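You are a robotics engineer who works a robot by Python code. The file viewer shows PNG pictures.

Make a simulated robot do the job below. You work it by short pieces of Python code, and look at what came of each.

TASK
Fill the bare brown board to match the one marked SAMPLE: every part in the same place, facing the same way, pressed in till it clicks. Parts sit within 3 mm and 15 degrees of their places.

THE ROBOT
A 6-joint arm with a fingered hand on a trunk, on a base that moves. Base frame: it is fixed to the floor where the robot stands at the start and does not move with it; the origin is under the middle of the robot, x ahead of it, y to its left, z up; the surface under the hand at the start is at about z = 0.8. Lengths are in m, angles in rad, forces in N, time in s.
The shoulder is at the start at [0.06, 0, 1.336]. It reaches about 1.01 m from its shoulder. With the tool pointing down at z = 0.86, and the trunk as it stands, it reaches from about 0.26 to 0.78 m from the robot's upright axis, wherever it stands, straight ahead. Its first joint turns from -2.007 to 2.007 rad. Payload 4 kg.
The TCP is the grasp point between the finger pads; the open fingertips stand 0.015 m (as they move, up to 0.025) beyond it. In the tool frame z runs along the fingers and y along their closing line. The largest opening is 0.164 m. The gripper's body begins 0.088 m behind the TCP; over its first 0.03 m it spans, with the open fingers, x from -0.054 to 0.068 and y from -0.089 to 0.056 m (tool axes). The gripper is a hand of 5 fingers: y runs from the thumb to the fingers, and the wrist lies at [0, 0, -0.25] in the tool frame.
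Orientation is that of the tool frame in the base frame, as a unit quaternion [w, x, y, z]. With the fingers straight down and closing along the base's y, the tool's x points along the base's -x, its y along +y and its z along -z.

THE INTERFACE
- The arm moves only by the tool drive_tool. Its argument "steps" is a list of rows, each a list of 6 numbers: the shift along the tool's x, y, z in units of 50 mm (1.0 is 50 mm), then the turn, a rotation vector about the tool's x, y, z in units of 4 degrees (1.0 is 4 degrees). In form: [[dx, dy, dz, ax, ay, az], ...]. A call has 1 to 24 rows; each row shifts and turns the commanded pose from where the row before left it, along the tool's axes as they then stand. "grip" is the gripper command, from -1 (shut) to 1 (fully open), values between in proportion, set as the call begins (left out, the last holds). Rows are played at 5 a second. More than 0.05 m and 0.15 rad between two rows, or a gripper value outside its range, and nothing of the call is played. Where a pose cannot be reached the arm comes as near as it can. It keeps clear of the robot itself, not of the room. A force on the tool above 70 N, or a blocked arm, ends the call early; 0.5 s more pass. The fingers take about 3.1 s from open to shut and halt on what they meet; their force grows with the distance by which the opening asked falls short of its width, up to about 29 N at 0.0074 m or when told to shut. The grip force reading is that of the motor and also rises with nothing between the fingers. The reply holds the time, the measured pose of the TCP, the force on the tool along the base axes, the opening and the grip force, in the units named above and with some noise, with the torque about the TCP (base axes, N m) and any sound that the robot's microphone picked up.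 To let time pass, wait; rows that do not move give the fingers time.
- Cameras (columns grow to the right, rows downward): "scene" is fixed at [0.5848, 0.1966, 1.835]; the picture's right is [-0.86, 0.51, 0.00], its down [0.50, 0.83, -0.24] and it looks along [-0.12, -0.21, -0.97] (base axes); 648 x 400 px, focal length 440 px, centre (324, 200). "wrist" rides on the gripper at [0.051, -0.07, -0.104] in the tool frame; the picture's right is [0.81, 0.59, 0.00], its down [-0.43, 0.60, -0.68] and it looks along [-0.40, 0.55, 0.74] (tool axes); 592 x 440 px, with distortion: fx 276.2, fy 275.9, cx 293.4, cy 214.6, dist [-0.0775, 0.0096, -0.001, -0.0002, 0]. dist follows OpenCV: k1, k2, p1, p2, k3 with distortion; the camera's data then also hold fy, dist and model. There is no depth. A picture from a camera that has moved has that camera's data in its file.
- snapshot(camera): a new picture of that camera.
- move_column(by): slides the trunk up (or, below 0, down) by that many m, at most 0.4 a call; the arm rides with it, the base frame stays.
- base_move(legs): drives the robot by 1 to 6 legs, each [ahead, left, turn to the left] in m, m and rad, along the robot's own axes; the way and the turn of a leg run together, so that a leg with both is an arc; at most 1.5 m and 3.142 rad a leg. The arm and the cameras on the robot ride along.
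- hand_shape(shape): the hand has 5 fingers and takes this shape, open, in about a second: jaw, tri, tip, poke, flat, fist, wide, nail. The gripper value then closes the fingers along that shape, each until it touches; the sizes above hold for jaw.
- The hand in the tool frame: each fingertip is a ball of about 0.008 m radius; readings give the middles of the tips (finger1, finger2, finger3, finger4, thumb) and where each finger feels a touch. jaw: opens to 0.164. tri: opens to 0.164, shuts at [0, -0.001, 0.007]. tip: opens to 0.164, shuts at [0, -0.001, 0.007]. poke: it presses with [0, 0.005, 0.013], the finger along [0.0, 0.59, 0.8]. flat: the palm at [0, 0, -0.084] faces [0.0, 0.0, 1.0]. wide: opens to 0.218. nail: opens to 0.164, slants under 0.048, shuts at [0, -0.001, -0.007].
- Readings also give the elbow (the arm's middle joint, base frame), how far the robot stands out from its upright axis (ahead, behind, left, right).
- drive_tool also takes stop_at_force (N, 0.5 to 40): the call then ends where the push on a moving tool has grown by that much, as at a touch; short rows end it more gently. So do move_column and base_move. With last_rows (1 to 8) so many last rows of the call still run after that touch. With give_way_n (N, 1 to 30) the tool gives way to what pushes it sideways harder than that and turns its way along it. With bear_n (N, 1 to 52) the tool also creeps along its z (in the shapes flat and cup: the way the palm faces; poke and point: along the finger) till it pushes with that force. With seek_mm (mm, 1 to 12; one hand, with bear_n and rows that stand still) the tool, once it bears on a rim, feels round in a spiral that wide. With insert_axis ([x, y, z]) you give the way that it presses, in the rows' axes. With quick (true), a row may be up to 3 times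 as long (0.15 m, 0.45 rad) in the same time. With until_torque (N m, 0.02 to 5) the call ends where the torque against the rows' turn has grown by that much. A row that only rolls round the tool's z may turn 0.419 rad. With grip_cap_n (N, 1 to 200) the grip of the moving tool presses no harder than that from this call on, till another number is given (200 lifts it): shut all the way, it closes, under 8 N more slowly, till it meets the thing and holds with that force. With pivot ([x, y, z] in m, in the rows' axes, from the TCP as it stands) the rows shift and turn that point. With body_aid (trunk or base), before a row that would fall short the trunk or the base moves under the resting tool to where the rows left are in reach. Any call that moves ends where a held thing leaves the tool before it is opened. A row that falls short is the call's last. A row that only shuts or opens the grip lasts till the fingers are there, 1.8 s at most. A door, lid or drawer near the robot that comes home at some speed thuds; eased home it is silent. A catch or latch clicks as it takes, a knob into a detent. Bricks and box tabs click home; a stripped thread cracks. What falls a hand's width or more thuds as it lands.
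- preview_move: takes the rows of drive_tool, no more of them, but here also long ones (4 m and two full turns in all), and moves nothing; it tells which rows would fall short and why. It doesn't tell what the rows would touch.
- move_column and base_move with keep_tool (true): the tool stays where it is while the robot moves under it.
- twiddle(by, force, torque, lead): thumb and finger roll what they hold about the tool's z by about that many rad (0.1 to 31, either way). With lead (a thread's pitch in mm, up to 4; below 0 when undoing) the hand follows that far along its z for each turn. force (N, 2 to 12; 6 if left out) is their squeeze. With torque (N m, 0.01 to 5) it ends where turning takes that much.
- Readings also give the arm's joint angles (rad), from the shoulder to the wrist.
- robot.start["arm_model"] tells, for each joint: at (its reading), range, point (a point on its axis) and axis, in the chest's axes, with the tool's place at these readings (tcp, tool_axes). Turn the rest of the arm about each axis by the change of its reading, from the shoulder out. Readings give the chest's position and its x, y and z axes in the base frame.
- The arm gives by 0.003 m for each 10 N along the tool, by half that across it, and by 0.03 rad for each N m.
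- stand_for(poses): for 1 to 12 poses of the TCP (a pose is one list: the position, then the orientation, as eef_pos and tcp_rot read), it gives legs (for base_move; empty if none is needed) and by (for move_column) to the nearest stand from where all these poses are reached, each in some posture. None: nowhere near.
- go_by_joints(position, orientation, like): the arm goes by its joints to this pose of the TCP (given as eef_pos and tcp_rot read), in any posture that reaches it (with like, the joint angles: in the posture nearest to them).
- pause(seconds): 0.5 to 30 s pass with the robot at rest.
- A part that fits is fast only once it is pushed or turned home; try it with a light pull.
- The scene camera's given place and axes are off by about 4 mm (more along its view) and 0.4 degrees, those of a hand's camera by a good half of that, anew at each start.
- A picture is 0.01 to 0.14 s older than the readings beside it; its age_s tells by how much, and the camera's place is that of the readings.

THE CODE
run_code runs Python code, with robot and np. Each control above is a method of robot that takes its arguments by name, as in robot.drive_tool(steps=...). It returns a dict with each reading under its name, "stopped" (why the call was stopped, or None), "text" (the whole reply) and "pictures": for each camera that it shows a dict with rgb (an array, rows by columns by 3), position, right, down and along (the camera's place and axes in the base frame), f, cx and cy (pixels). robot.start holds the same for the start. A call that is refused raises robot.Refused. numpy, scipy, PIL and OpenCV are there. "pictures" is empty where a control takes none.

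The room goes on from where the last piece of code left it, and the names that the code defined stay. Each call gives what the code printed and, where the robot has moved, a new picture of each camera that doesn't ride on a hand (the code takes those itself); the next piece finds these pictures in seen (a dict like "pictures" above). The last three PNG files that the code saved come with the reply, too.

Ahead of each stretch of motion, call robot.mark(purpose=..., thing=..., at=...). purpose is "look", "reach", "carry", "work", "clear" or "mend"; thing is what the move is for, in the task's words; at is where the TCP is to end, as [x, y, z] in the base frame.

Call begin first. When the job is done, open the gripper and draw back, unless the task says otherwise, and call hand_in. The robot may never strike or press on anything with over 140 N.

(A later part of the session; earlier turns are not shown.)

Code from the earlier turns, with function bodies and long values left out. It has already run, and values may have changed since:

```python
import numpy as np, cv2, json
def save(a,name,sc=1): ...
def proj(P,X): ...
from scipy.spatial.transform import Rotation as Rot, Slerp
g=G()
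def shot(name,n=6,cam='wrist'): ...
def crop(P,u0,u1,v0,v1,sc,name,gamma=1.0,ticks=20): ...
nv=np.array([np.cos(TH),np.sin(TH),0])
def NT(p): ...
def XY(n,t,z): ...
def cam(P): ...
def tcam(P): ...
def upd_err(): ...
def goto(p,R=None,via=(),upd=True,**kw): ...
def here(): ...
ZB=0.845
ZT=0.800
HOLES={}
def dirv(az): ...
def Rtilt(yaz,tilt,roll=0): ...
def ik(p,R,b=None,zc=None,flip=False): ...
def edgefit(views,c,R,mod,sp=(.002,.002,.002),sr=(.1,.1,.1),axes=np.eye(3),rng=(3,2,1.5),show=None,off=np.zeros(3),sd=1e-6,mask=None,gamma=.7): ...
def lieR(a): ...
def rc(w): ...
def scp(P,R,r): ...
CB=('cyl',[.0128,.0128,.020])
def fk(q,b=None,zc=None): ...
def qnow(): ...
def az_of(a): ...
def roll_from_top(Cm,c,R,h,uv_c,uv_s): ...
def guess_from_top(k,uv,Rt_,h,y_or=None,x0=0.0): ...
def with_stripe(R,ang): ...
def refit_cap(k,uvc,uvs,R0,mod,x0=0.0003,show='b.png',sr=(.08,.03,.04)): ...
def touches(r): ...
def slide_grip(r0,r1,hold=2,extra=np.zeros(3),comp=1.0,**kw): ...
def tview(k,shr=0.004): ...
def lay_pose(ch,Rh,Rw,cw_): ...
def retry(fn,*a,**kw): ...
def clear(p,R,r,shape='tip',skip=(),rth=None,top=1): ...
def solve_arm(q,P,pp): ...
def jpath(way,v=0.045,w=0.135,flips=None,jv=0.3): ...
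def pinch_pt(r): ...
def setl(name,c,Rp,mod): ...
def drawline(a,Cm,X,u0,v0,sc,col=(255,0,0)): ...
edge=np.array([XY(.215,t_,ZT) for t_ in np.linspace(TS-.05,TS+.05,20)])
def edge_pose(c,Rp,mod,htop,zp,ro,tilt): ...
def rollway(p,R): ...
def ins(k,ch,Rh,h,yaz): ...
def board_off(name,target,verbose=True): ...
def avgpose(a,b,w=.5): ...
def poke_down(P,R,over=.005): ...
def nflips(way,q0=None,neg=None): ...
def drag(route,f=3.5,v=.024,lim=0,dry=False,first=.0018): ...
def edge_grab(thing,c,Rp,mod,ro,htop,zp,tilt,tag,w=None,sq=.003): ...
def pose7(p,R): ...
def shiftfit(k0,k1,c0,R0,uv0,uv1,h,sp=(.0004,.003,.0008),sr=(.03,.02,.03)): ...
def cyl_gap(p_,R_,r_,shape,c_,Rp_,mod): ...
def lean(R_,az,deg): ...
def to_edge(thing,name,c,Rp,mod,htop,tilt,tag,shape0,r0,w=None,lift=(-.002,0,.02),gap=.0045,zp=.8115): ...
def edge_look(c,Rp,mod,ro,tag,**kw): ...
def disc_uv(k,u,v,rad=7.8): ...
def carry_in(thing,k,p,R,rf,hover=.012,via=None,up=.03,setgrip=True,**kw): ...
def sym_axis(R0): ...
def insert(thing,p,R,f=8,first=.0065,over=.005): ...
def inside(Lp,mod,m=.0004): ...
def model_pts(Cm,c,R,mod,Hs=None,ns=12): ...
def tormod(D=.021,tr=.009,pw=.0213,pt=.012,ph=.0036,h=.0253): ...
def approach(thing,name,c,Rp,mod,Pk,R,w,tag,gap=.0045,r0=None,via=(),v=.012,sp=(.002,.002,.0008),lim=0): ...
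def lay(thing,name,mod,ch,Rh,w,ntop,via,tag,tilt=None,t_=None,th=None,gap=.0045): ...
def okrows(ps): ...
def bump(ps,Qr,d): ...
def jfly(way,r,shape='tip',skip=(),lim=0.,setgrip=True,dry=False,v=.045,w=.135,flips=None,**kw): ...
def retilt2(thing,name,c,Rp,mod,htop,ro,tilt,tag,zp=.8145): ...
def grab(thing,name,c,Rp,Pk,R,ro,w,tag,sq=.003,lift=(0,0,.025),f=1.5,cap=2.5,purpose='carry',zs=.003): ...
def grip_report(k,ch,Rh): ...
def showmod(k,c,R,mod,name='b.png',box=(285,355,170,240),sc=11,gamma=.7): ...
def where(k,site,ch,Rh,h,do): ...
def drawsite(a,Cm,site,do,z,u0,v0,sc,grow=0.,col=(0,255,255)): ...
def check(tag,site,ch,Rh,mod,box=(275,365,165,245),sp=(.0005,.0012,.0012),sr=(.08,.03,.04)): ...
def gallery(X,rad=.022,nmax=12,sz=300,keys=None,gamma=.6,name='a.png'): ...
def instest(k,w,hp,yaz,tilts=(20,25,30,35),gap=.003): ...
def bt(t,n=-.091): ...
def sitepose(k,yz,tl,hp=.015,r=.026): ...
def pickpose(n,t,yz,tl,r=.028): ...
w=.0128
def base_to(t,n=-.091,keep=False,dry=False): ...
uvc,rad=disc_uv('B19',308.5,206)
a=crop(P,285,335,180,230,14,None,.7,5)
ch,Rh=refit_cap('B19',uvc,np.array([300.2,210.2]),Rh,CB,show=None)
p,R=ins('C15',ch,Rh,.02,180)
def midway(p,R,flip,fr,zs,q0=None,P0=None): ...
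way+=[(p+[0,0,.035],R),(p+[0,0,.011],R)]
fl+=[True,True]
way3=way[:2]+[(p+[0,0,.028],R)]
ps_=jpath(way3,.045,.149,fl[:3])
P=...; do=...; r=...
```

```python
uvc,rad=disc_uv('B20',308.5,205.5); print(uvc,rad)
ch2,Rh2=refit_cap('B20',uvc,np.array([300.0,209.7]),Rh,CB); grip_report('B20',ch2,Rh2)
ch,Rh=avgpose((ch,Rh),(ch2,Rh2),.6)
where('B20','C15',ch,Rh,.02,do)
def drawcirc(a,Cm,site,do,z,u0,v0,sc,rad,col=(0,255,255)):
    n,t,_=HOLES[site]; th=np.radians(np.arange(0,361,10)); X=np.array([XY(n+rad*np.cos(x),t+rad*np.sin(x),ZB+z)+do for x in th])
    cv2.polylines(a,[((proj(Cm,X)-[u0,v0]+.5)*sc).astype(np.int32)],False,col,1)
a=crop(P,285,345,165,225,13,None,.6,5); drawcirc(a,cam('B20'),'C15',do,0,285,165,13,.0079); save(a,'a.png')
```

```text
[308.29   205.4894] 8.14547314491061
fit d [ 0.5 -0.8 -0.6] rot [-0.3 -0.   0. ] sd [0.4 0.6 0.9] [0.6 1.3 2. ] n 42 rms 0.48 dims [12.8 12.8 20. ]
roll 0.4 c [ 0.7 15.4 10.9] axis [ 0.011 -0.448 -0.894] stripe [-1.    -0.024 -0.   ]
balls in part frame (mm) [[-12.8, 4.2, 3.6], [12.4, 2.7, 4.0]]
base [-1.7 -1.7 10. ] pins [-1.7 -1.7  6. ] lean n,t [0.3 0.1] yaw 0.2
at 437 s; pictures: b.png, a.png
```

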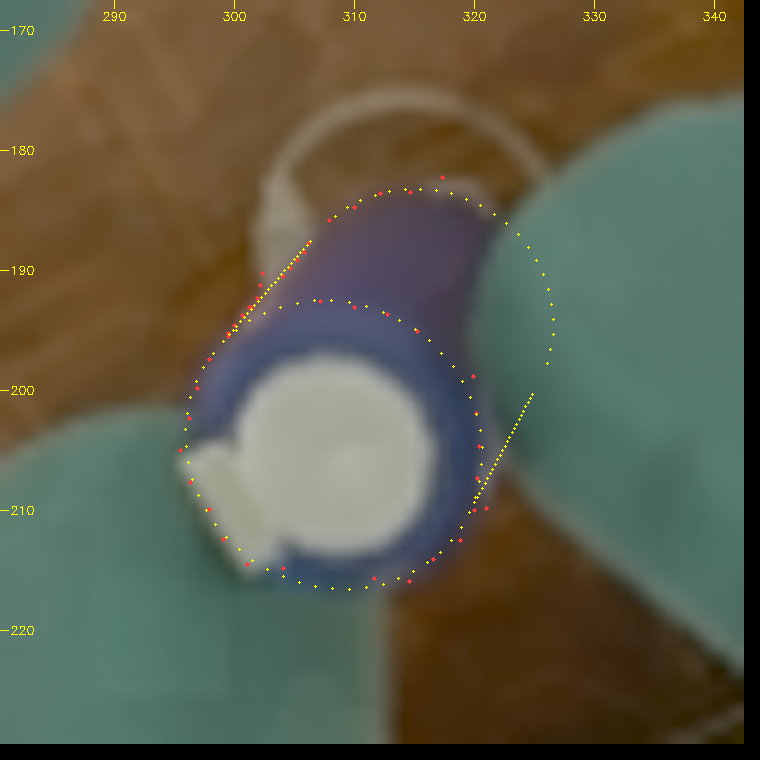

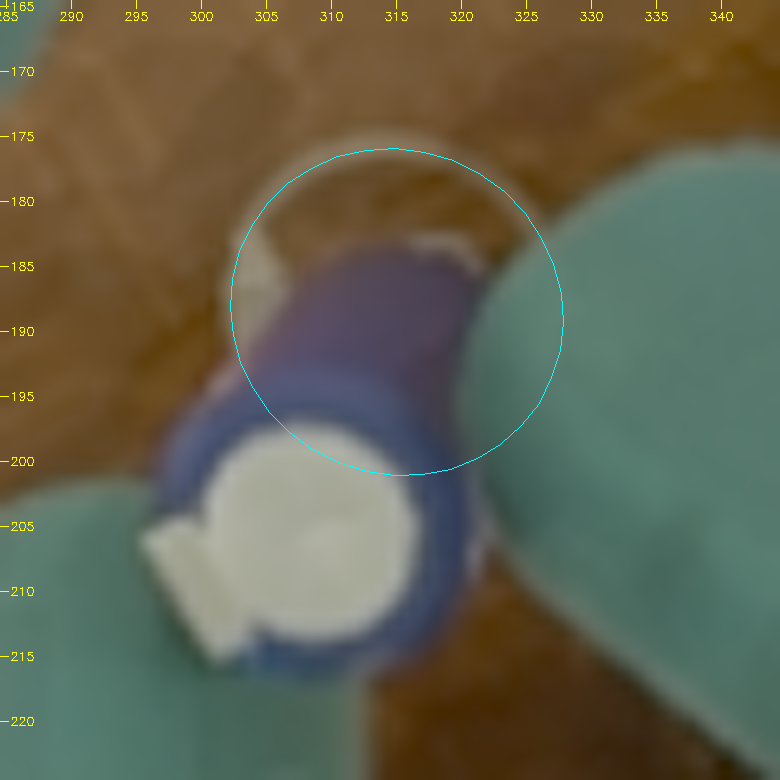

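```python
p,R=ins('C15',ch,Rh,.02,180); ps=p+do
r=insert('blue capacitor',ps,R,f=3,over=.003)
def checkcap(tag,site,ch,Rh,mod,uv0=None,rad=8.2,hw=30):
    P=shot(tag,6); do=board_off(tag,site,False); h=mod[1][2]; Cm=tcam(tag)
    uv0=proj(Cm,ch+Rh[:,2]*h/2) if uv0 is None else uv0; uvc,rad=disc_uv(tag,*uv0,rad)
    c_=guess_from_top(tag,uvc,Rh,h,x0=(ch+Rh[:,2]*h/2)[0])
    c3,R3=edgefit([tview(tag,.002)],c_,Rh,mod,sp=(.0005,.002,.002),sr=(.08,.03,.02),rng=(2,1.5,1.5),show='b.png',gamma=.6); grip_report(tag,c3,R3); where(tag,site,c3,R3,h,do)
    u,v=proj(Cm,ch).round().astype(int); sc=int(400/hw); a=crop(P,u-hw,u+hw,v-hw,v+hw,sc,None,.6,5); drawcirc(a,cam(tag),site,do,0,u-hw,v-hw,sc,mod[1][0]/2+.0018); save(a,'a.png'); return c3,R3,do
ch3,Rh3,do=checkcap('B21','C15',ch,Rh,CB)
```

```text
ins yaz -178.3 tilt 26.5 roll 0.6 pinch h 13.2
t 438.2 ntz [ 0.3313 -0.0614  0.8793] err [ 0.  -1.9  0.8] deg [-0.2  0.1 -0. ] F [-0.2, 1.1, -0.5] w 0.0279 gf 3.0 stop 
    touch: [-, [0.0059, 0.0145, 0.007], [-0.0067, 0.0146, 0.0074], -, -]
hover error [-0.6 -1.9  7.3]
t 440.1 ntz [ 0.3302 -0.0578  0.87  ] err [-2.1  1.2  1. ] deg [-0.1  0.  -0. ] F [0.4, -0.4, 1.8] w 0.0278 gf 2.4 stop 
    touch: [-, [0.0061, 0.0137, 0.0063], [-0.0049, 0.0138, 0.007], -, -]
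vs seat (n,t,z mm) [-1.6  1.7 -2. ] no snap
fit d [-0.8  0.5  2.1] rot [ 1.4 -2.   0.3] sd [0.6 0.9 1.3] [1.  1.7 1.2] n 22 rms 0.67 dims [12.8 12.8 20. ]
balls in part frame (mm) [[-13.4, 4.4, 4.6], [11.6, 3.1, 4.8]]
base [-0.2  2.4 -2. ] pins [-0.1  2.6 -6. ] lean n,t [-1.2 -1.9] yaw 0.7
at 440 s; pictures: scene, b.png, a.png
```

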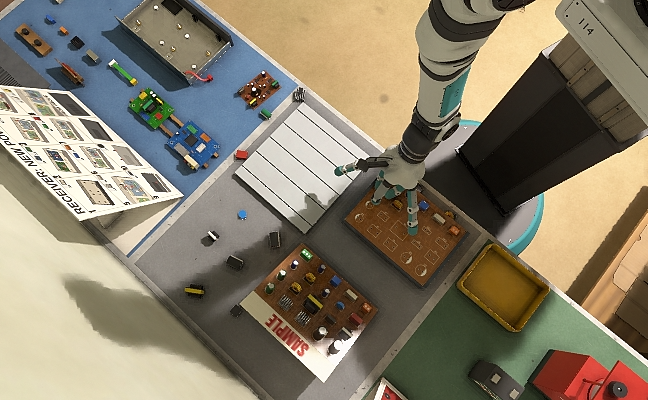

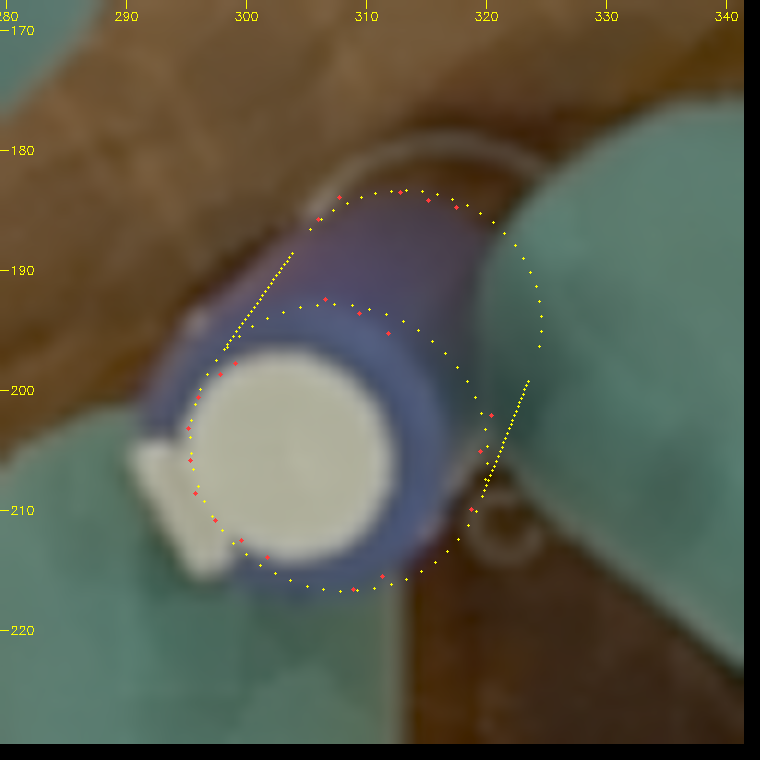

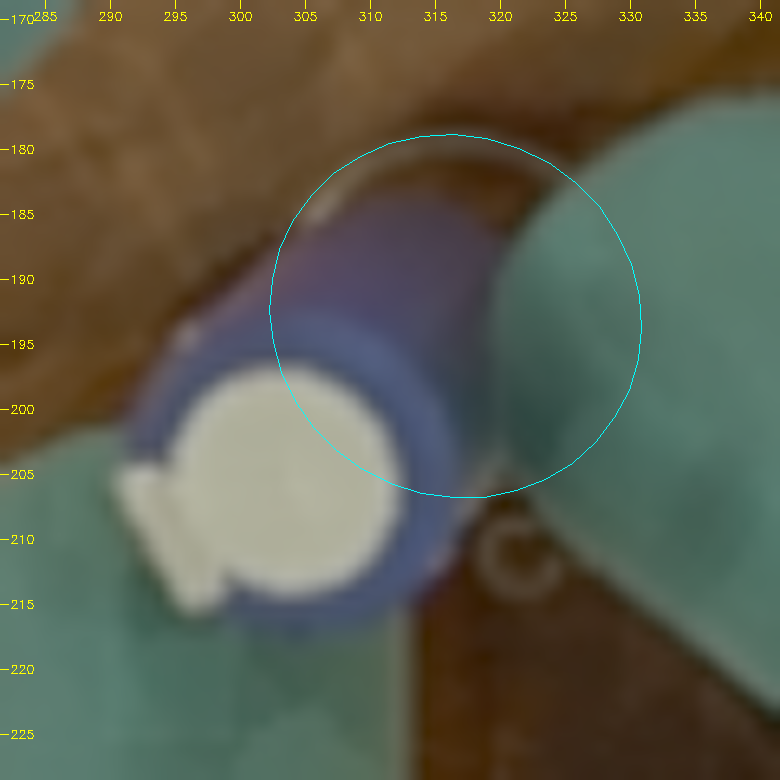

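```python
uvc,rad=disc_uv('B21',303.2,205.2,8.8); print(uvc,rad)
Cm=tcam('B21')
c_=guess_from_top('B21',uvc,Rh,.02,x0=0.0005)
ch3,Rh3=edgefit([tview('B21',.002)],c_,Rh,CB,sp=(.0005,.002,.002),sr=(.1,.06,.02),rng=(2,1.5,1.5),show='b.png',gamma=.6); grip_report('B21',ch3,Rh3); where('B21','C15',ch3,Rh3,.02,do)
print(g.last['text'])
```

```text
[303.1423 205.8176] 8.681707340650197
fit d [ 0.9 -0.7 -1.1] rot [-1.8 -0.7  0. ] sd [0.4 0.5 0.8] [0.6 1.  1.1] n 47 rms 0.31 dims [12.8 12.8 20. ]
balls in part frame (mm) [[-12.3, 5.9, -3.8], [12.7, 4.9, -2.9]]
base [1.  0.9 5.7] pins [0.9 1.  1.7] lean n,t [ 1.9 -0.5] yaw 0.3
t: 440.1
eef_pos: [0.3321, 0.0459, 0.87]
tcp_rot: [-0.183, 0.794, -0.563, 0.137]
wrist_force: [0.4, -0.4, 1.8]
moment: [-0.02, 0.05, 0.01]
width: 0.0278
grasp_force: 2.4
shape: tip
fingertips: [[0.1022, -0.0329, -0.0028], [0.0134, 0.0178, 0.0059], [-0.0116, 0.0158, 0.0053], [-0.1042, -0.0342, -0.0029], [-0.0004, -0.019, 0.0053]]
touch: [-, [0.0061, 0.0137, 0.0063], [-0.0049, 0.0138, 0.007], -, -]
joint angles: [0.295, 1.232, 0.0, 2.098, 2.693, 0.625, -0.209]
elbow: [0.2657, 0.0012, 1.4984]
joints allow a turn about the tool's z of: [3.142, -2.793]
trunk travel left (down, up): [-0.946, 0.044]
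robot x, y, heading: [-0.1287, 0.1018, 0.0]
stands out: [0.536, 0.327, 0.308, 0.308]
chest position: [-0.1258, 0.102, 1.417]
chest axes: [[1.0, 0.0, -0.0015], [0.0, 1.0, -0.0003], [0.0015, 0.0003, 1.0]]
at 440 s; pictures: b.png
```

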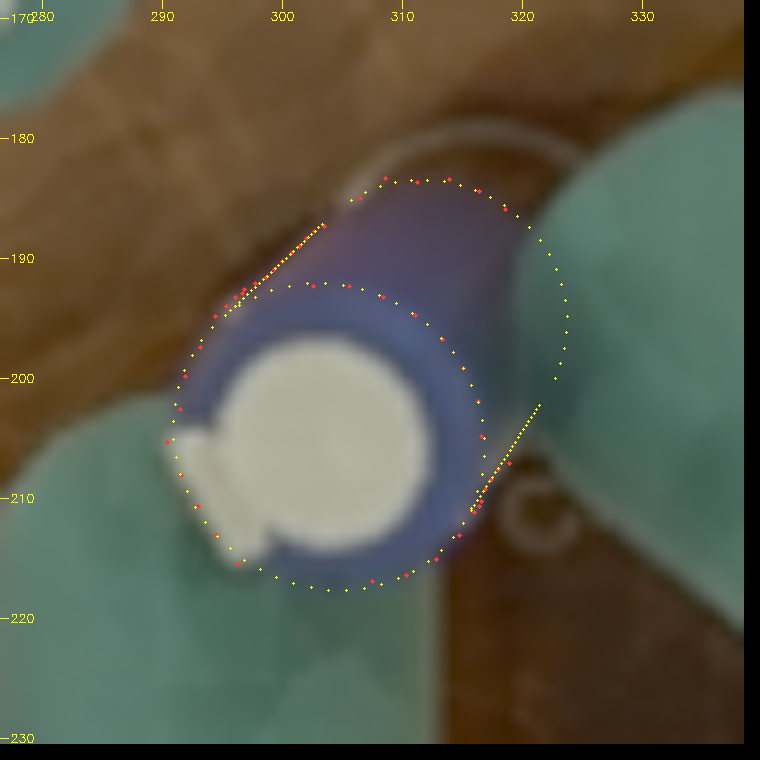

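```python
robot.mark(purpose='mend',thing='blue capacitor',at=list(here()))
upd_err(); r=goto(here()+XY(0,-.0005,.003),R,v=.003)
g.rf=rc(w)-.0056
r=slide_grip(g.rl,g.rf,hold=5,comp=.3,grip_cap_n=7); upd_err(); print(r['fingertips'])
ch4,Rh4,do=checkcap('B22','C15',ch3,Rh3,CB,rad=8.7)
```

```text
t 440.9 ntz [ 0.3313 -0.0592  0.8715] err [ 1.2 -0.5 -1.5] deg [-0.1  0.  -0. ] F [-0.2, -0.4, -0.4] w 0.0278 gf 2.5 stop 
    touch: [-, [0.0064, 0.0138, 0.0076], [-0.0054, 0.0137, 0.0073], -, -]
t 443.0 ntz [ 0.3307 -0.0594  0.8717] err [-0.1 -0.3  0.4] deg [-0.1  0.  -0. ] F [-0.1, -0.7, 0.2] w 0.0211 gf 0.1 stop 
    mean force: [-0.07, -0.11, 0.25]
    touch: [-, [0.0052, 0.0152, 0.0093], [-0.0055, 0.0151, 0.0089], -, -]
[[0.1124, -0.0363, -0.0121], [0.0122, 0.0175, 0.008], [-0.0121, 0.017, 0.008], [-0.1132, -0.036, -0.0119], [0.0006, -0.0191, 0.0062]]
fit d [-0.2  1.1  1.3] rot [-1.2  0.7 -0.2] sd [0.3 0.4 0.7] [0.6 1.1 1.1] n 50 rms 0.35 dims [12.8 12.8 20. ]
balls in part frame (mm) [[-11.3, 5.8, -5.8], [13.0, 5.9, -5.8]]
base [2.  0.2 7.4] pins [1.8 0.1 3.4] lean n,t [3.1 0.3] yaw 0.1
at 443 s; pictures: scene, b.png, a.png
```

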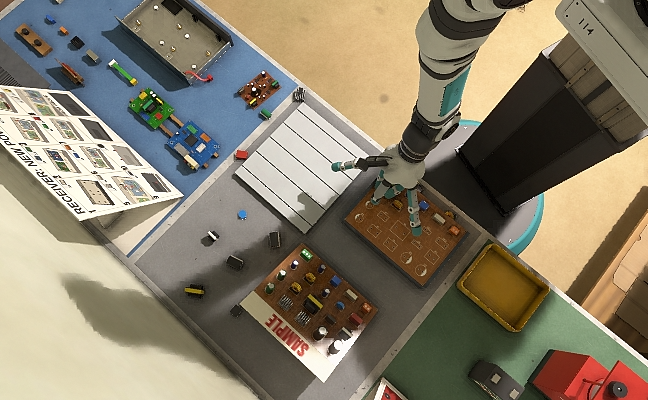

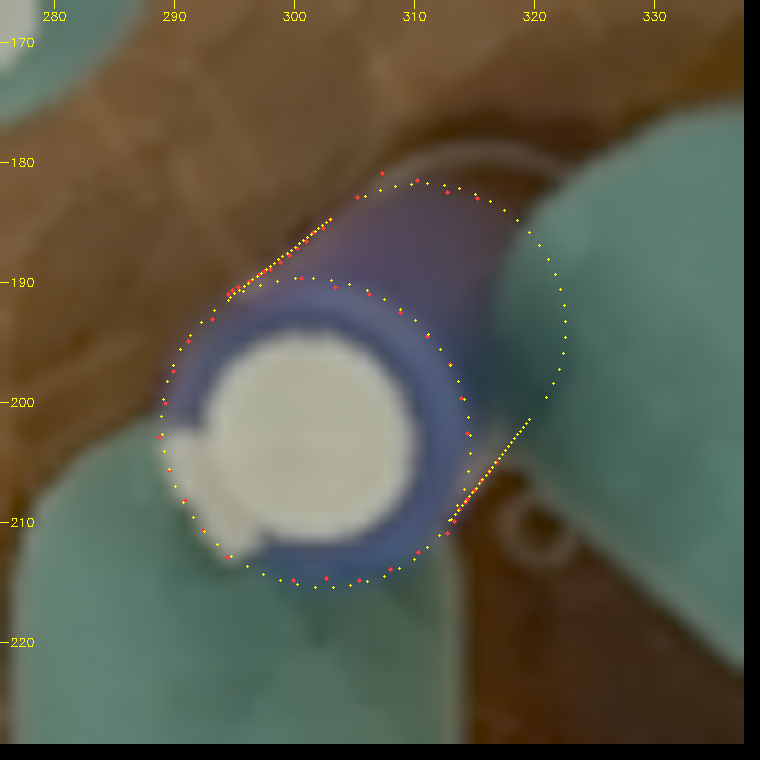

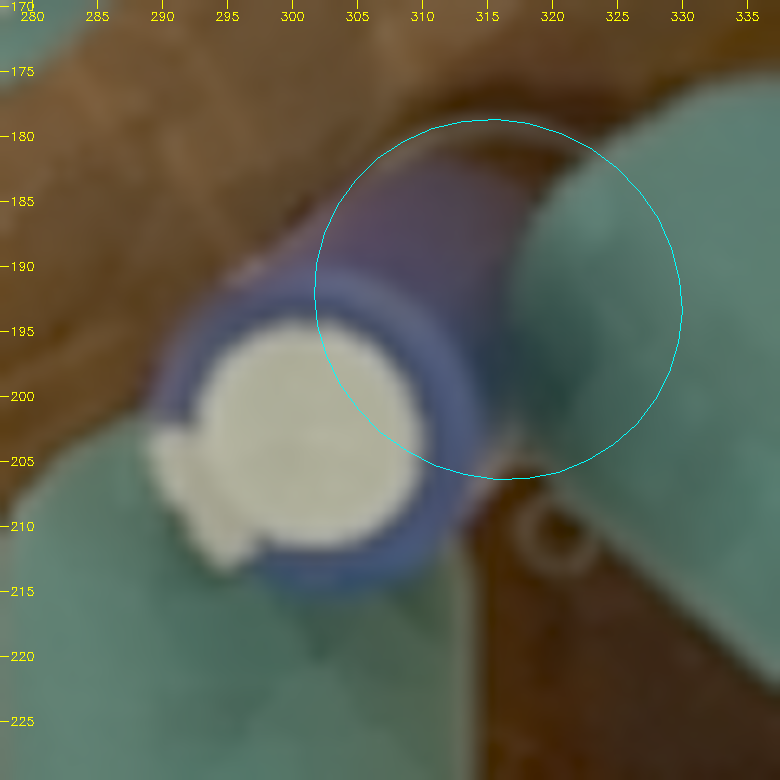

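```python
ch,Rh=avgpose((ch4,Rh4),(ch4,Rh4)); g.rl=g.rf
Rh_=Rot.from_rotvec(np.cross(Rh[:,0],[-1,0,0])).as_matrix()@Rh
cw=XY(.2088+.01,-.19,ZT+.0064); pl,Rl=lay_pose(ch,Rh_,lieR(nv),cw); print('natural tilt',np.degrees(np.arcsin(-Rl[2,1])),az_of(Rl[:,1]))
Rl=Rtilt(az_of(Rl[:,1]),-56); pl=cw-Rl@ch; print(NT(pl+Rl@[0,.809*g.rf,.007]),clear(pl,Rl,g.rf,top=3),[ik(pl,Rl,flip=f).round(2) for f in(False,True)])
p1=here()+[0,0,.022]
way,fl=midway(pl+XY(-.004,0,.04),Rl,False,(.25,.65),(.945,.945))
way=[(p1,g.R)]+way+[(pl+XY(-.004,0,.035),Rl)]; fl=[True]+fl+[False]
ps_=jfly(way,g.rf,flips=fl,dry=True,w=.149); print(g.Qr[:,4:].round(2))
```

```text
natural tilt -60.61182519725369 0.00029089624385062954
[ 0.2231 -0.1911  0.8107] [(1.0, 'table', 'th'), (26.9, 'plate', 'f3'), (48.5, 'lgrF', 'f1')] [array([ 1.14,  1.66,  0.  ,  1.66, -1.33, -1.01, -0.22]), array([1.14, 1.66, 0.  , 1.66, 1.81, 1.01, 2.92])]
[ 0.35  0.92  0.    2.17  1.68  0.21 -0.21]
[ 0.42  0.95  0.    2.32  0.07 -0.44 -0.22]
clearance 12.9 ('table', 'th') 26 / 27
every row is in reach
fingertips at the last pose, as now bent (base frame): [[0.205, 0.006, 0.857], [0.271, -0.088, 0.873], [0.275, -0.111, 0.872], [0.238, -0.217, 0.845], [0.246, -0.102, 0.85]] 27
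[[ 2.67  0.61 -0.19]
 [ 2.52  0.54 -0.2 ]
 [ 2.35  0.48 -0.2 ]
 [ 2.21  0.42 -0.2 ]
 [ 2.07  0.37 -0.2 ]
 [ 1.94  0.32 -0.21]
 [ 1.82  0.27 -0.21]
 [ 1.7   0.22 -0.21]
 [ 1.58  0.17 -0.21]
 [ 1.47  0.13 -0.21]
 [ 1.35  0.08 -0.21]
 [ 1.23  0.03 -0.22]
 [ 1.11 -0.02 -0.22]
 [ 0.99 -0.07 -0.22]
 [ 0.85 -0.12 -0.22]
 [ 0.71 -0.18 -0.22]
 [ 0.56 -0.24 -0.22]
 [ 0.39 -0.31 -0.22]
 [ 0.2  -0.39 -0.22]
 [-0.02 -0.48 -0.23]
 [-0.27 -0.58 -0.23]
 [-0.52 -0.68 -0.23]
 [-0.75 -0.77 -0.23]
 [-0.96 -0.86 -0.23]
 [-1.15 -0.93 -0.23]
 [-1.28 -0.99 -0.23]
 [-1.34 -1.01 -0.23]]
at 443 s; pictures: scene
```

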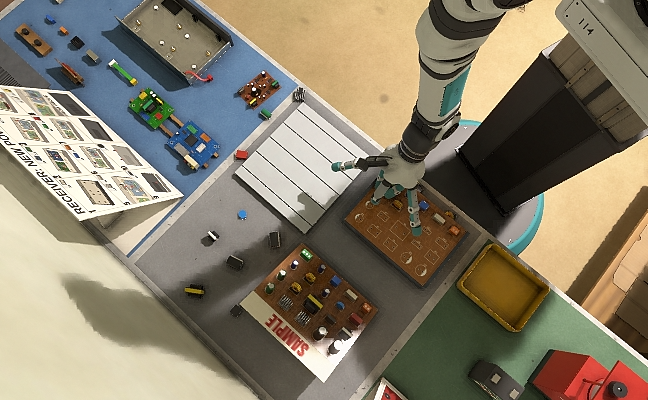

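```python
Rl=Rtilt(0,-54); pl=cw-Rl@ch
robot.mark(purpose='mend',thing='blue capacitor',at=list(pl))
way[-1]=(pl+XY(-.004,0,.03),Rl)
r=jfly(way,g.rf,flips=fl,w=.149,setgrip=False); print(r['joint angles'])
P=shot('B23',6); save(crop(P,260,400,150,270,6,None,.7,10),'a.png'); print(r['fingertips'][1:3])
uvc,rad=disc_uv('B23',301.3,202.8,8.7); print(uvc,rad)
```

```text
clearance 10.4 ('table', 'th') 25 / 26
t 450.2 ntz [ 0.2059 -0.1908  0.8316] err [ 1.2  0.7 -0.7] deg [ 0.   0.2 -0.2] F [0.1, -0.2, -0.7] w 0.0217 gf 0.1 stop 
    touch: [-, [0.0045, 0.0137, 0.0083], [-0.0062, 0.0143, 0.0078], -, -]
[1.136, 1.557, 0.0, 1.789, -1.304, -0.979, -0.246]
[[0.0117, 0.0151, 0.0064], [-0.0106, 0.0151, 0.0068]]
[300.0014 202.8641] 8.696012974690635
at 451 s; pictures: scene, a.png
```

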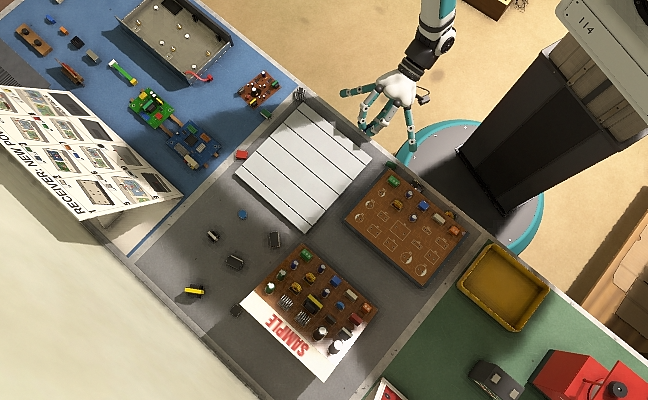

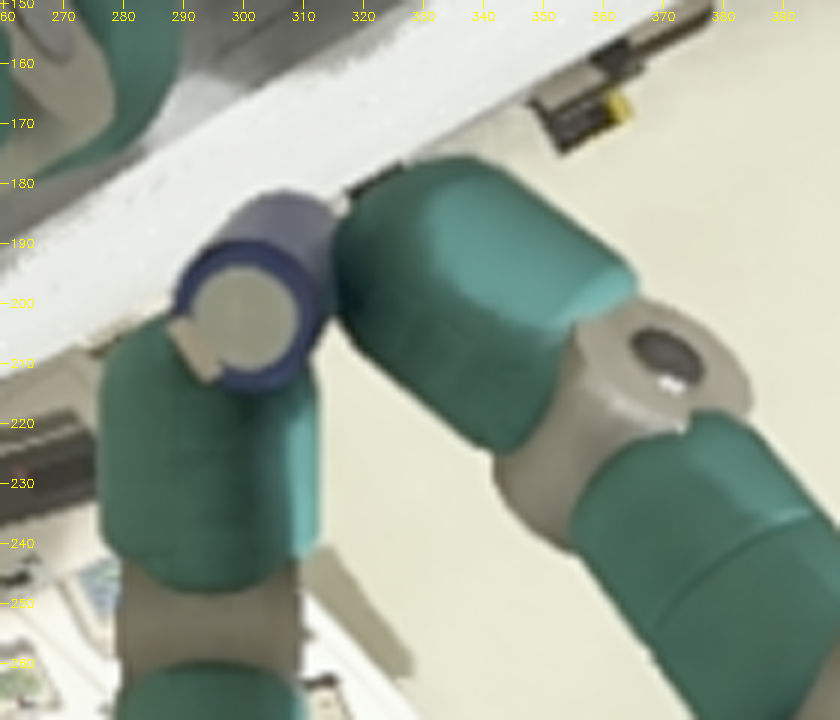

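```python
c_=guess_from_top('B23',uvc,Rh,.02,x0=0.0003)
ch,Rh=edgefit([tview('B23',.002)],c_,Rh,CB,sp=(.0005,.002,.002),sr=(.1,.04,.02),rng=(2,1.5,1.5),gamma=.6); grip_report('B23',ch,Rh)
cw=XY(.2098+.01,-.19,ZT+.0064); pl=cw-Rl@ch; print('cap pitch',np.degrees(np.arcsin((Rl@Rh[:,2])[2])),'yaw',az_of(-Rl@Rh[:,2]),clear(pl,Rl,g.rf,top=2))
r=goto(pl+[0,0,.006],Rl,v=.007)
r=goto(pl-[0,0,.003],Rl,v=.002,stop_at_force=1.5,upd=False); g.R=Rl
print('vs plan',(NT(here()-pl)*1e3).round(1))
P=shot('B24',6); a=crop(P,260,400,150,270,6,None,.7,10); drawline(a,cam('B24'),edge,260,150,6); save(a,'a.png')
```

```text
fit d [-0.6  0.2  1.3] rot [ 2.4 -3.7  0.3] sd [0.4 0.5 0.8] [0.6 1.2 1.2] n 44 rms 0.22 dims [12.8 12.8 20. ]
balls in part frame (mm) [[-12.2, 5.7, -0.8], [10.1, 5.4, -2.7]]
cap pitch 8.990796671204835 yaw -3.915750719824905 [(2.2, 'table', 'th'), (27.1, 'plate', 'f3')]
t 452.2 ntz [ 0.2065 -0.1894  0.8095] err [-1.7 -0.3  0.2] deg [ 0.   0.2 -0.2] F [-1.0, -0.5, 0.1] w 0.022 gf 0.1 stop 
    touch: [-, [0.0048, 0.0132, 0.0078], [-0.0055, 0.0127, 0.0083], -, -]
t 453.9 ntz [ 0.2086 -0.1897  0.8035] err [ 2.1  0.4 -6. ] deg [ 0.   0.2 -0.2] F [0.7, -0.4, -0.5] w 0.0238 gf 0.1 stop stopped in row 6: the force on the tool changed by as much a
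    touch: [-, [0.0051, 0.0139, 0.0071], [-0.0058, 0.0151, 0.0077], -, -]
vs plan [ 0.4 -0.1  0.2]
at 454 s; pictures: scene, a.png
```

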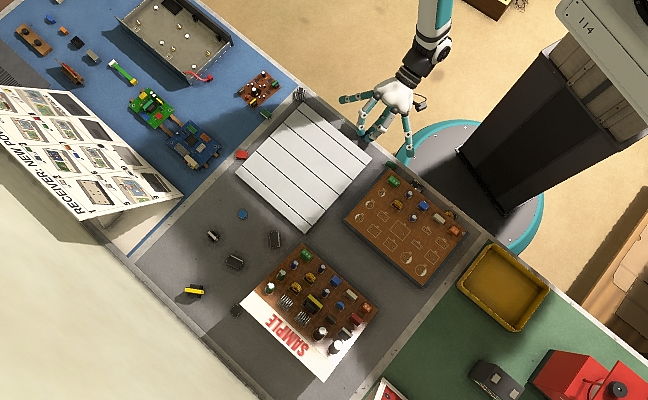

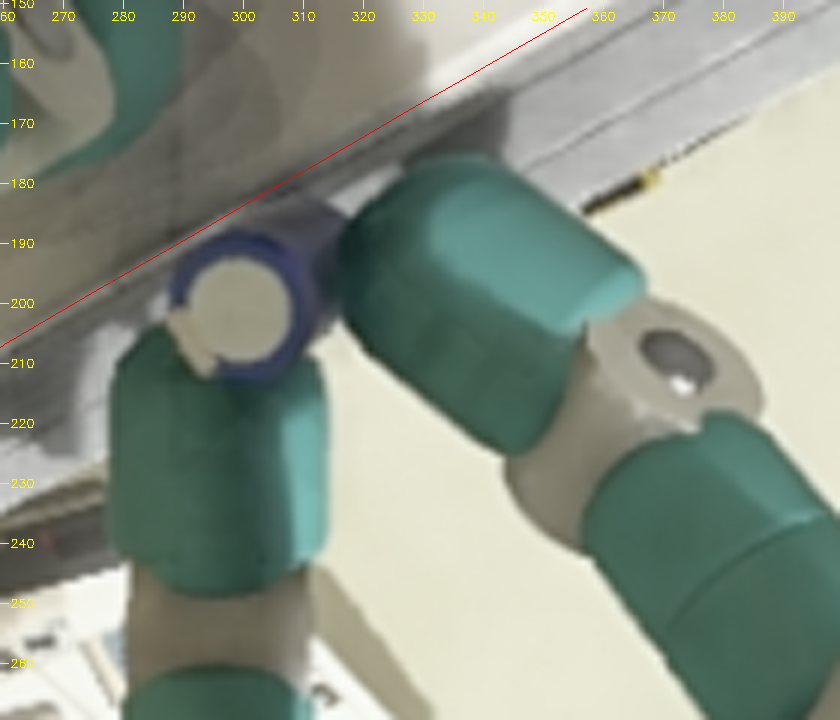

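```python
ro=rc(w+.008); ra=rc(w)+.002
r=slide_grip(g.rf,ra,hold=4,comp=.35)
r=slide_grip(ra,ro,hold=2,comp=1.3); upd_err()
print(NT(pinch_pt(ro)))
c,Rp=edge_look(XY(.220,NT(here())[1],.8064),lieR(nv),CB,ro,'B25')
```

```text
t 455.2 ntz [ 0.2088 -0.1896  0.8011] err [ 1.4  0.5 -0.7] deg [ 0.   0.2 -0.2] F [0.0, 0.2, 0.8] w 0.0377 gf 0.1 stop 
    mean force: [-0.22, 0.01, 0.02]
t 456.1 ntz [ 0.2058 -0.1902  0.7978] err [ 1.5 -0.1  0.1] deg [ 0.   0.2 -0.2] F [1.3, 0.0, -0.1] w 0.0467 gf 0.0 stop 
    mean force: [-0.11, -0.28, 0.02]
[ 0.2263 -0.1902  0.8142]
coarse [ 0.   1.1 -0. ] [-0.1 -0.1 -0.3] 28.0
fit d [ 1.4 -0.8 -0.2] rot [ 0.   0.  -1.3] sd [0.9 0.3 0.1] [0.3 0.2 0.5] n 61 rms 0.35 dims [12.8 12.8 20. ]
[ 0.2214 -0.1899  0.8062] -1.609088332837997 [ 0.2263 -0.1902  0.8142] [[0.0177, 0.025, 0.0064], [-0.0178, 0.025, 0.0058]]
at 456 s; pictures: scene, b.png, a.png
```

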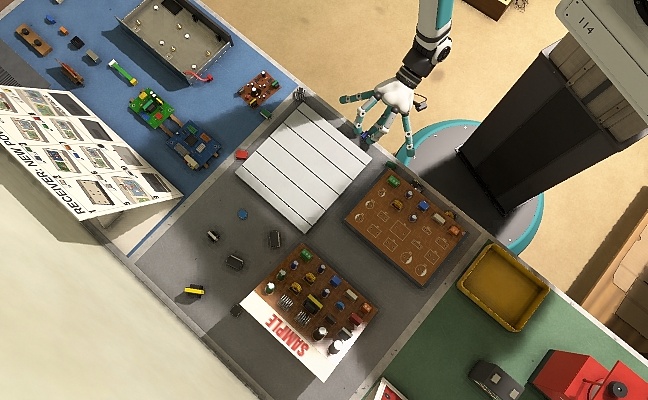

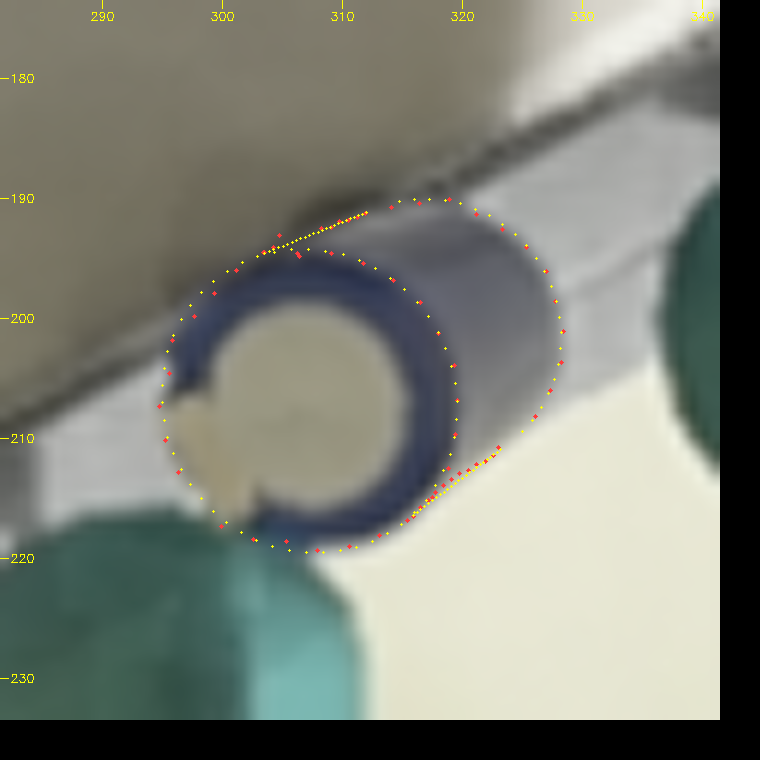

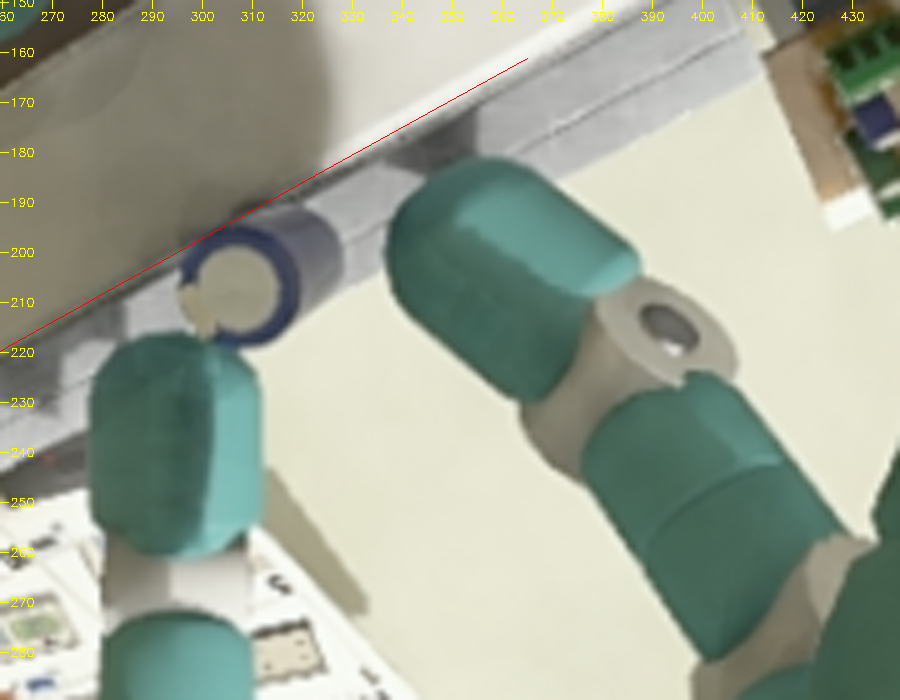

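```python
c=XY(.2210,-.1897,.8064); Rp=lieR(dirv(-1.6)); setl('blR',c,Rp,CB)
Pk,R,p=edge_pose(c,Rp,CB,.0058,.8084,ro,-63)
robot.mark(purpose='reach',thing='blue capacitor',at=list(p))
r=goto(scp(Pk+XY(.001,0,.005),R,ro),R,v=.005,w=.06)
ch,Rh=grab('blue capacitor','blR',c,Rp,Pk,R,ro,w,'B26',sq=.005,lift=None,cap=6)
grip_report('B26a',ch,Rh)
```

```text
t 457.5 ntz [ 0.199  -0.1886  0.7934] err [-1.2  0.2 -0.6] deg [-0.  -0.2  0.1] F [0.3, 0.0, 0.7] w 0.0467 gf 0.1 stop 
t 458.3 ntz [ 0.199  -0.1887  0.7928] err [-0.2  0.4  0.8] deg [-0.  -0.2  0.1] F [0.7, 0.2, -0.3] w 0.0467 gf 0.1 stop 
t 459.4 ntz [ 0.2023 -0.1895  0.7965] err [1.3 0.  0.4] deg [-0.  -0.2  0.1] F [1.1, 1.0, -0.1] w 0.0352 gf 0.0 stop 
t 460.9 ntz [ 0.2015 -0.1907  0.7916] err [-0.4 -1.4 -4.9] deg [-0.  -0.2  0.1] F [-0.5, -0.7, -0.3] w 0.0349 gf 0.0 stop stopped in row 4: the force on the tool changed by as much a
pinch pt [ 0.2172 -0.1912  0.8069] want [ 0.2168 -0.1896  0.8084]
t 462.1 ntz [ 0.2031 -0.19    0.7981] err [-0.9  0.6  1.7] deg [ 0.1 -0.2  0.1] F [0.1, 0.1, 0.8] w 0.0273 gf 6.2 stop 
    mean force: [0.45, 0.52, 0.66]
    touch: [-, [0.007, 0.0126, 0.0054], [-0.0075, 0.0124, 0.0087], -, -]
[[0.0131, 0.0149, 0.005], [-0.0111, 0.014, 0.0051]] [0.0005, -0.0152, 0.004]
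balls in part frame (mm) [[-12.3, 2.8, 6.7], [11.9, 1.9, 7.0]]
at 462 s; pictures: scene, a.png
```

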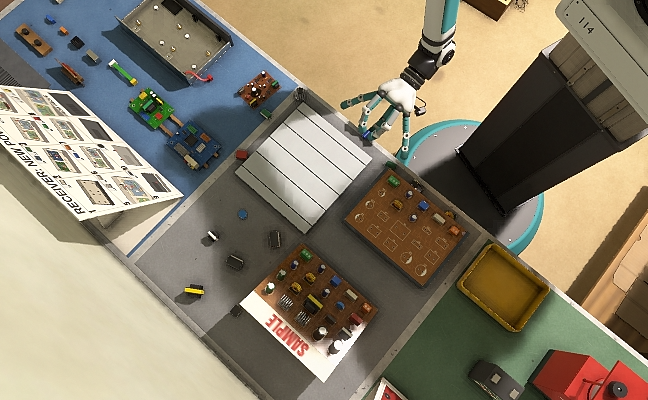

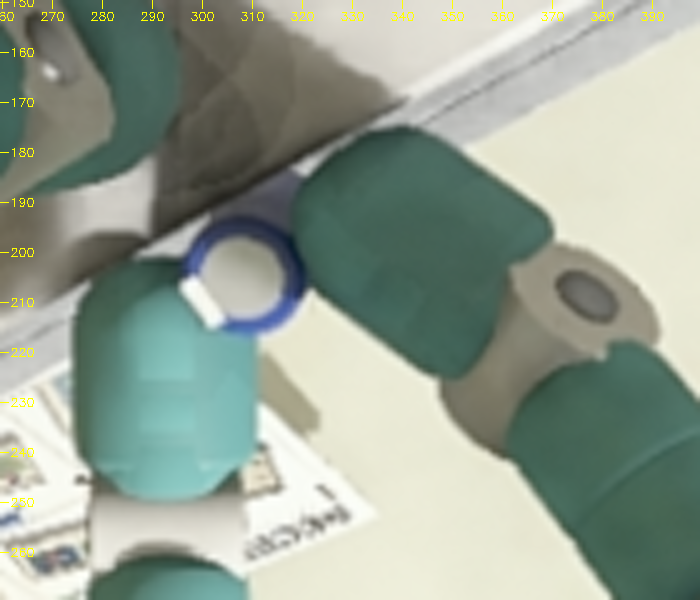

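```python
g.rf=g.rl
robot.mark(purpose='carry',thing='blue capacitor',at=list(XY(HOLES['C15'][0]+.01,HOLES['C15'][1],ZB+.025)))
r=retry(goto,here()+XY(-.002,0,.022),v=.01)
P=shot('B27',6); print(r['fingertips'])
uvc,rad=disc_uv('B27',307.5,205,8.2); print(uvc,rad); save(crop(P,285,335,180,230,14,None,.7,5),'a.png')
c_=guess_from_top('B27',uvc,Rh,.02,x0=0.0005)
ch,Rh=edgefit([tview('B27',.002)],c_,Rh,CB,sp=(.0005,.002,.002),sr=(.1,.04,.02),rng=(2,1.5,1.5),gamma=.6,show='b.png'); grip_report('B27',ch,Rh)
```

```text
t 463.3 ntz [ 0.2006 -0.1905  0.8177] err [-1.3 -0.1 -0.7] deg [ 0.1 -0.1 -0. ] F [-0.1, -0.4, -1.0] w 0.0264 gf 5.8 stop 
    touch: [-, [0.0066, 0.0126, 0.0048], [-0.0056, 0.0113, 0.0062], -, -]
[[0.0891, -0.0287, 0.005], [0.0131, 0.0134, 0.0055], [-0.0122, 0.0131, 0.0051], [-0.0882, -0.0288, 0.0049], [0.0005, -0.0152, 0.004]]
[307.5344 203.8379] 8.2626217654017
fit d [ 0.  -0.8  0.4] rot [ 4.  -1.9  0.2] sd [0.4 0.5 0.7] [0.6 1.2 1.2] n 40 rms 0.3 dims [12.8 12.8 20. ]
balls in part frame (mm) [[-12.3, 1.7, 6.9], [13.0, 1.3, 6.5]]
at 463 s; pictures: scene, a.png, b.png
```

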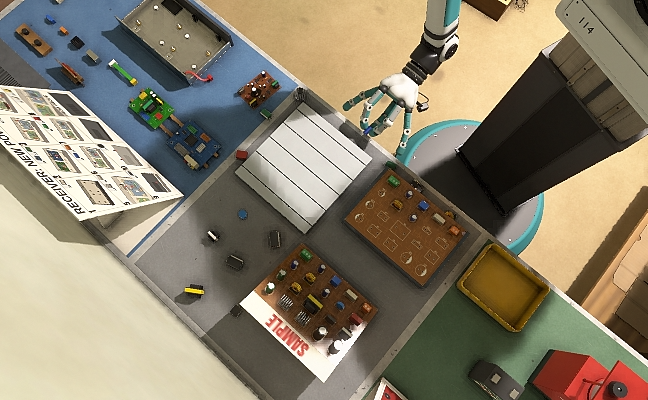

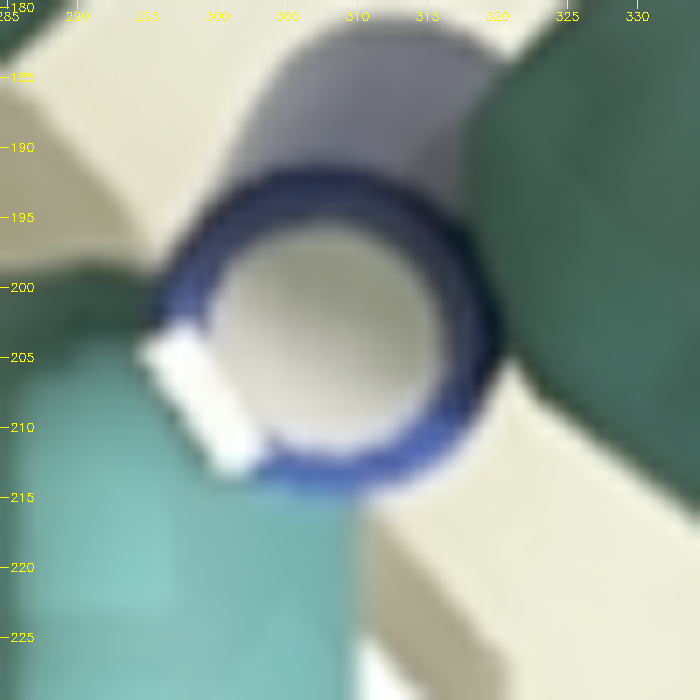

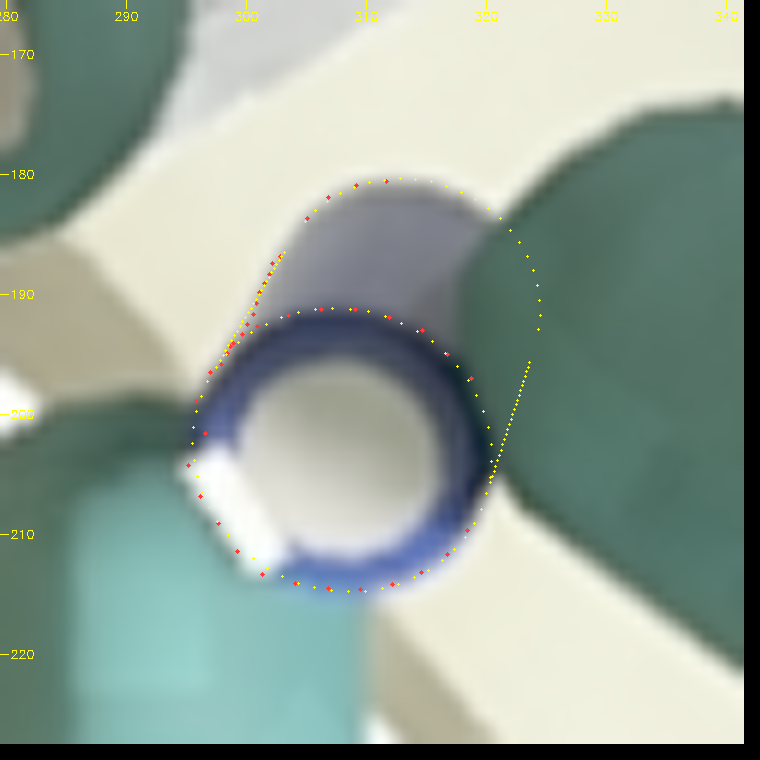

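```python
ang,v=roll_from_top(tcam('B27'),ch,Rh,.02,uvc,np.array([299.2,208.1])); Rh=with_stripe(Rh,ang); print(ang)
p,R=ins('C15',ch,Rh,.02,180)
way,fl=midway(p,R,True,(.35,.75),(.945,.945))
way=[(here()+XY(0,0,.03),g.R)]+way+[(p+[0,0,.03],R)]; fl=[False]+fl+[True]
r=jfly(way,g.rf,flips=fl,w=.149,setgrip=False); print(r['joint angles'])
if not r['stopped'] and touches(r):
    r=goto(p+XY(.001,.001,.012),R,v=.008)
    P=shot('B28',6); do=board_off('B28','C15'); save(crop(P,240,400,140,270,6,None,.7,10),'a.png'); print(r['fingertips'],r['joint angles'])
```

```text
-2.26999357828679
ins yaz -177.6 tilt 22.7 roll 1.9 pinch h 14.2
[ 0.43  0.98  0.    2.34  0.05 -0.54 -0.23]
[ 0.3   0.92  0.    2.17  1.71  0.12 -0.23]
clearance 14.1 ('table', 'th') 0 / 27
t 469.5 ntz [ 0.332  -0.0599  0.904 ] err [1.2 1.2 2.3] deg [ 0.   0.3 -0. ] F [0.2, 0.2, -0.7] w 0.026 gf 6.0 stop 
    touch: [-, [0.0072, 0.0116, 0.0052], [-0.0057, 0.0107, 0.0064], -, -]
[0.262, 1.11, 0.0, 2.164, 2.738, 0.515, -0.218]
t 470.8 ntz [ 0.3318 -0.0587  0.8823] err [ 0.1  1.  -1.4] deg [0.  0.2 0.3] F [-0.2, -0.9, -0.4] w 0.026 gf 5.4 stop 
    touch: [-, [0.0067, 0.0124, 0.0053], [-0.0059, 0.0111, 0.0057], -, -]
board offset mm [2.43 0.5 ] [('C15', -1, [2.6, 0.5]), ('C10', 1, [2.0, 0.5]), ('C5', 1, [1.9, 0.2]), ('Q4', -1, [1.9, 0.6]), ('Q4', 1, [2.0, 0.5]), ('Q3', -1, [1.8, 0.7]), ('Q3', 1, [1.8, 0.1]), ('C2', -1, [2.3, 0.9]), ('L6', -1, [2.4, 0.7])]
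[[0.0891, -0.0287, 0.005], [0.0131, 0.0134, 0.0055], [-0.011, 0.0121, 0.0047], [-0.0882, -0.0288, 0.0049], [0.0005, -0.0152, 0.004]] [0.258, 1.171, 0.0, 2.121, 2.752, 0.531, -0.232]
at 471 s; pictures: scene, a.png
```

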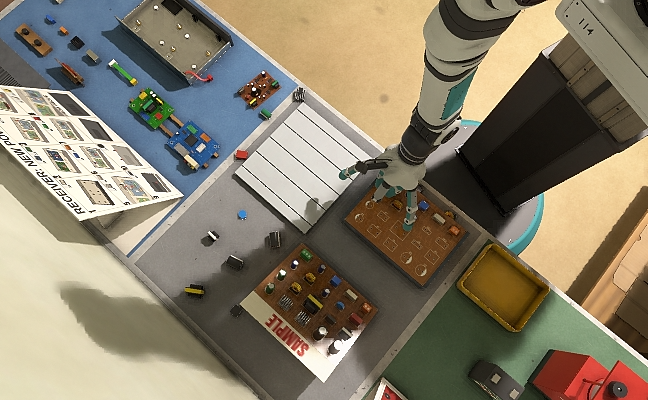

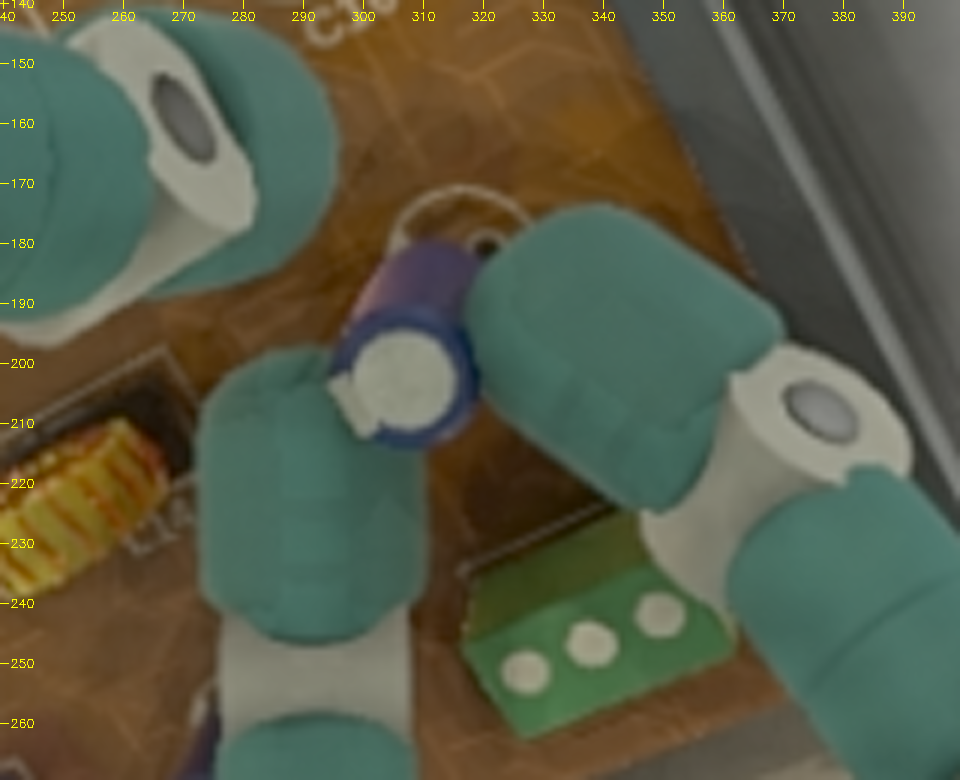

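```python
robot.mark(purpose='work',thing='blue capacitor',at=list(p+do))
r=goto(p+do+[0,0,.0085],R,v=.001,hold=1,grip_cap_n=12); print(r['fingertips'])
ch2,Rh2,do=checkcap('B29','C15',ch,Rh,CB,uv0=(306.7,202.8))
```

```text
t 473.2 ntz [ 0.3323 -0.0614  0.8805] err [-0.1 -1.4  0.3] deg [0.  0.2 0.3] F [-0.7, 0.3, 0.0] w 0.0228 gf 0.0 stop 
    touch: [-, [0.0056, 0.0137, 0.0074], [-0.0061, 0.0133, 0.0082], -, -]
[[0.1128, -0.0356, -0.011], [0.0121, 0.0149, 0.0063], [-0.0113, 0.0144, 0.0067], [-0.1131, -0.037, -0.0111], [0.0002, -0.0198, 0.0075]]
fit d [-0.   0.7  0.7] rot [-2.3  0.   0. ] sd [0.4 0.5 0.8] [1.  1.2 1.1] n 35 rms 0.42 dims [12.8 12.8 20. ]
balls in part frame (mm) [[-11.5, 3.2, 4.8], [11.9, 3.3, 3.9]]
base [-0.1 -1.4  9.4] pins [-0.3 -1.4  5.4] lean n,t [2.5 0. ] yaw 0.2
at 473 s; pictures: scene, b.png, a.png
```

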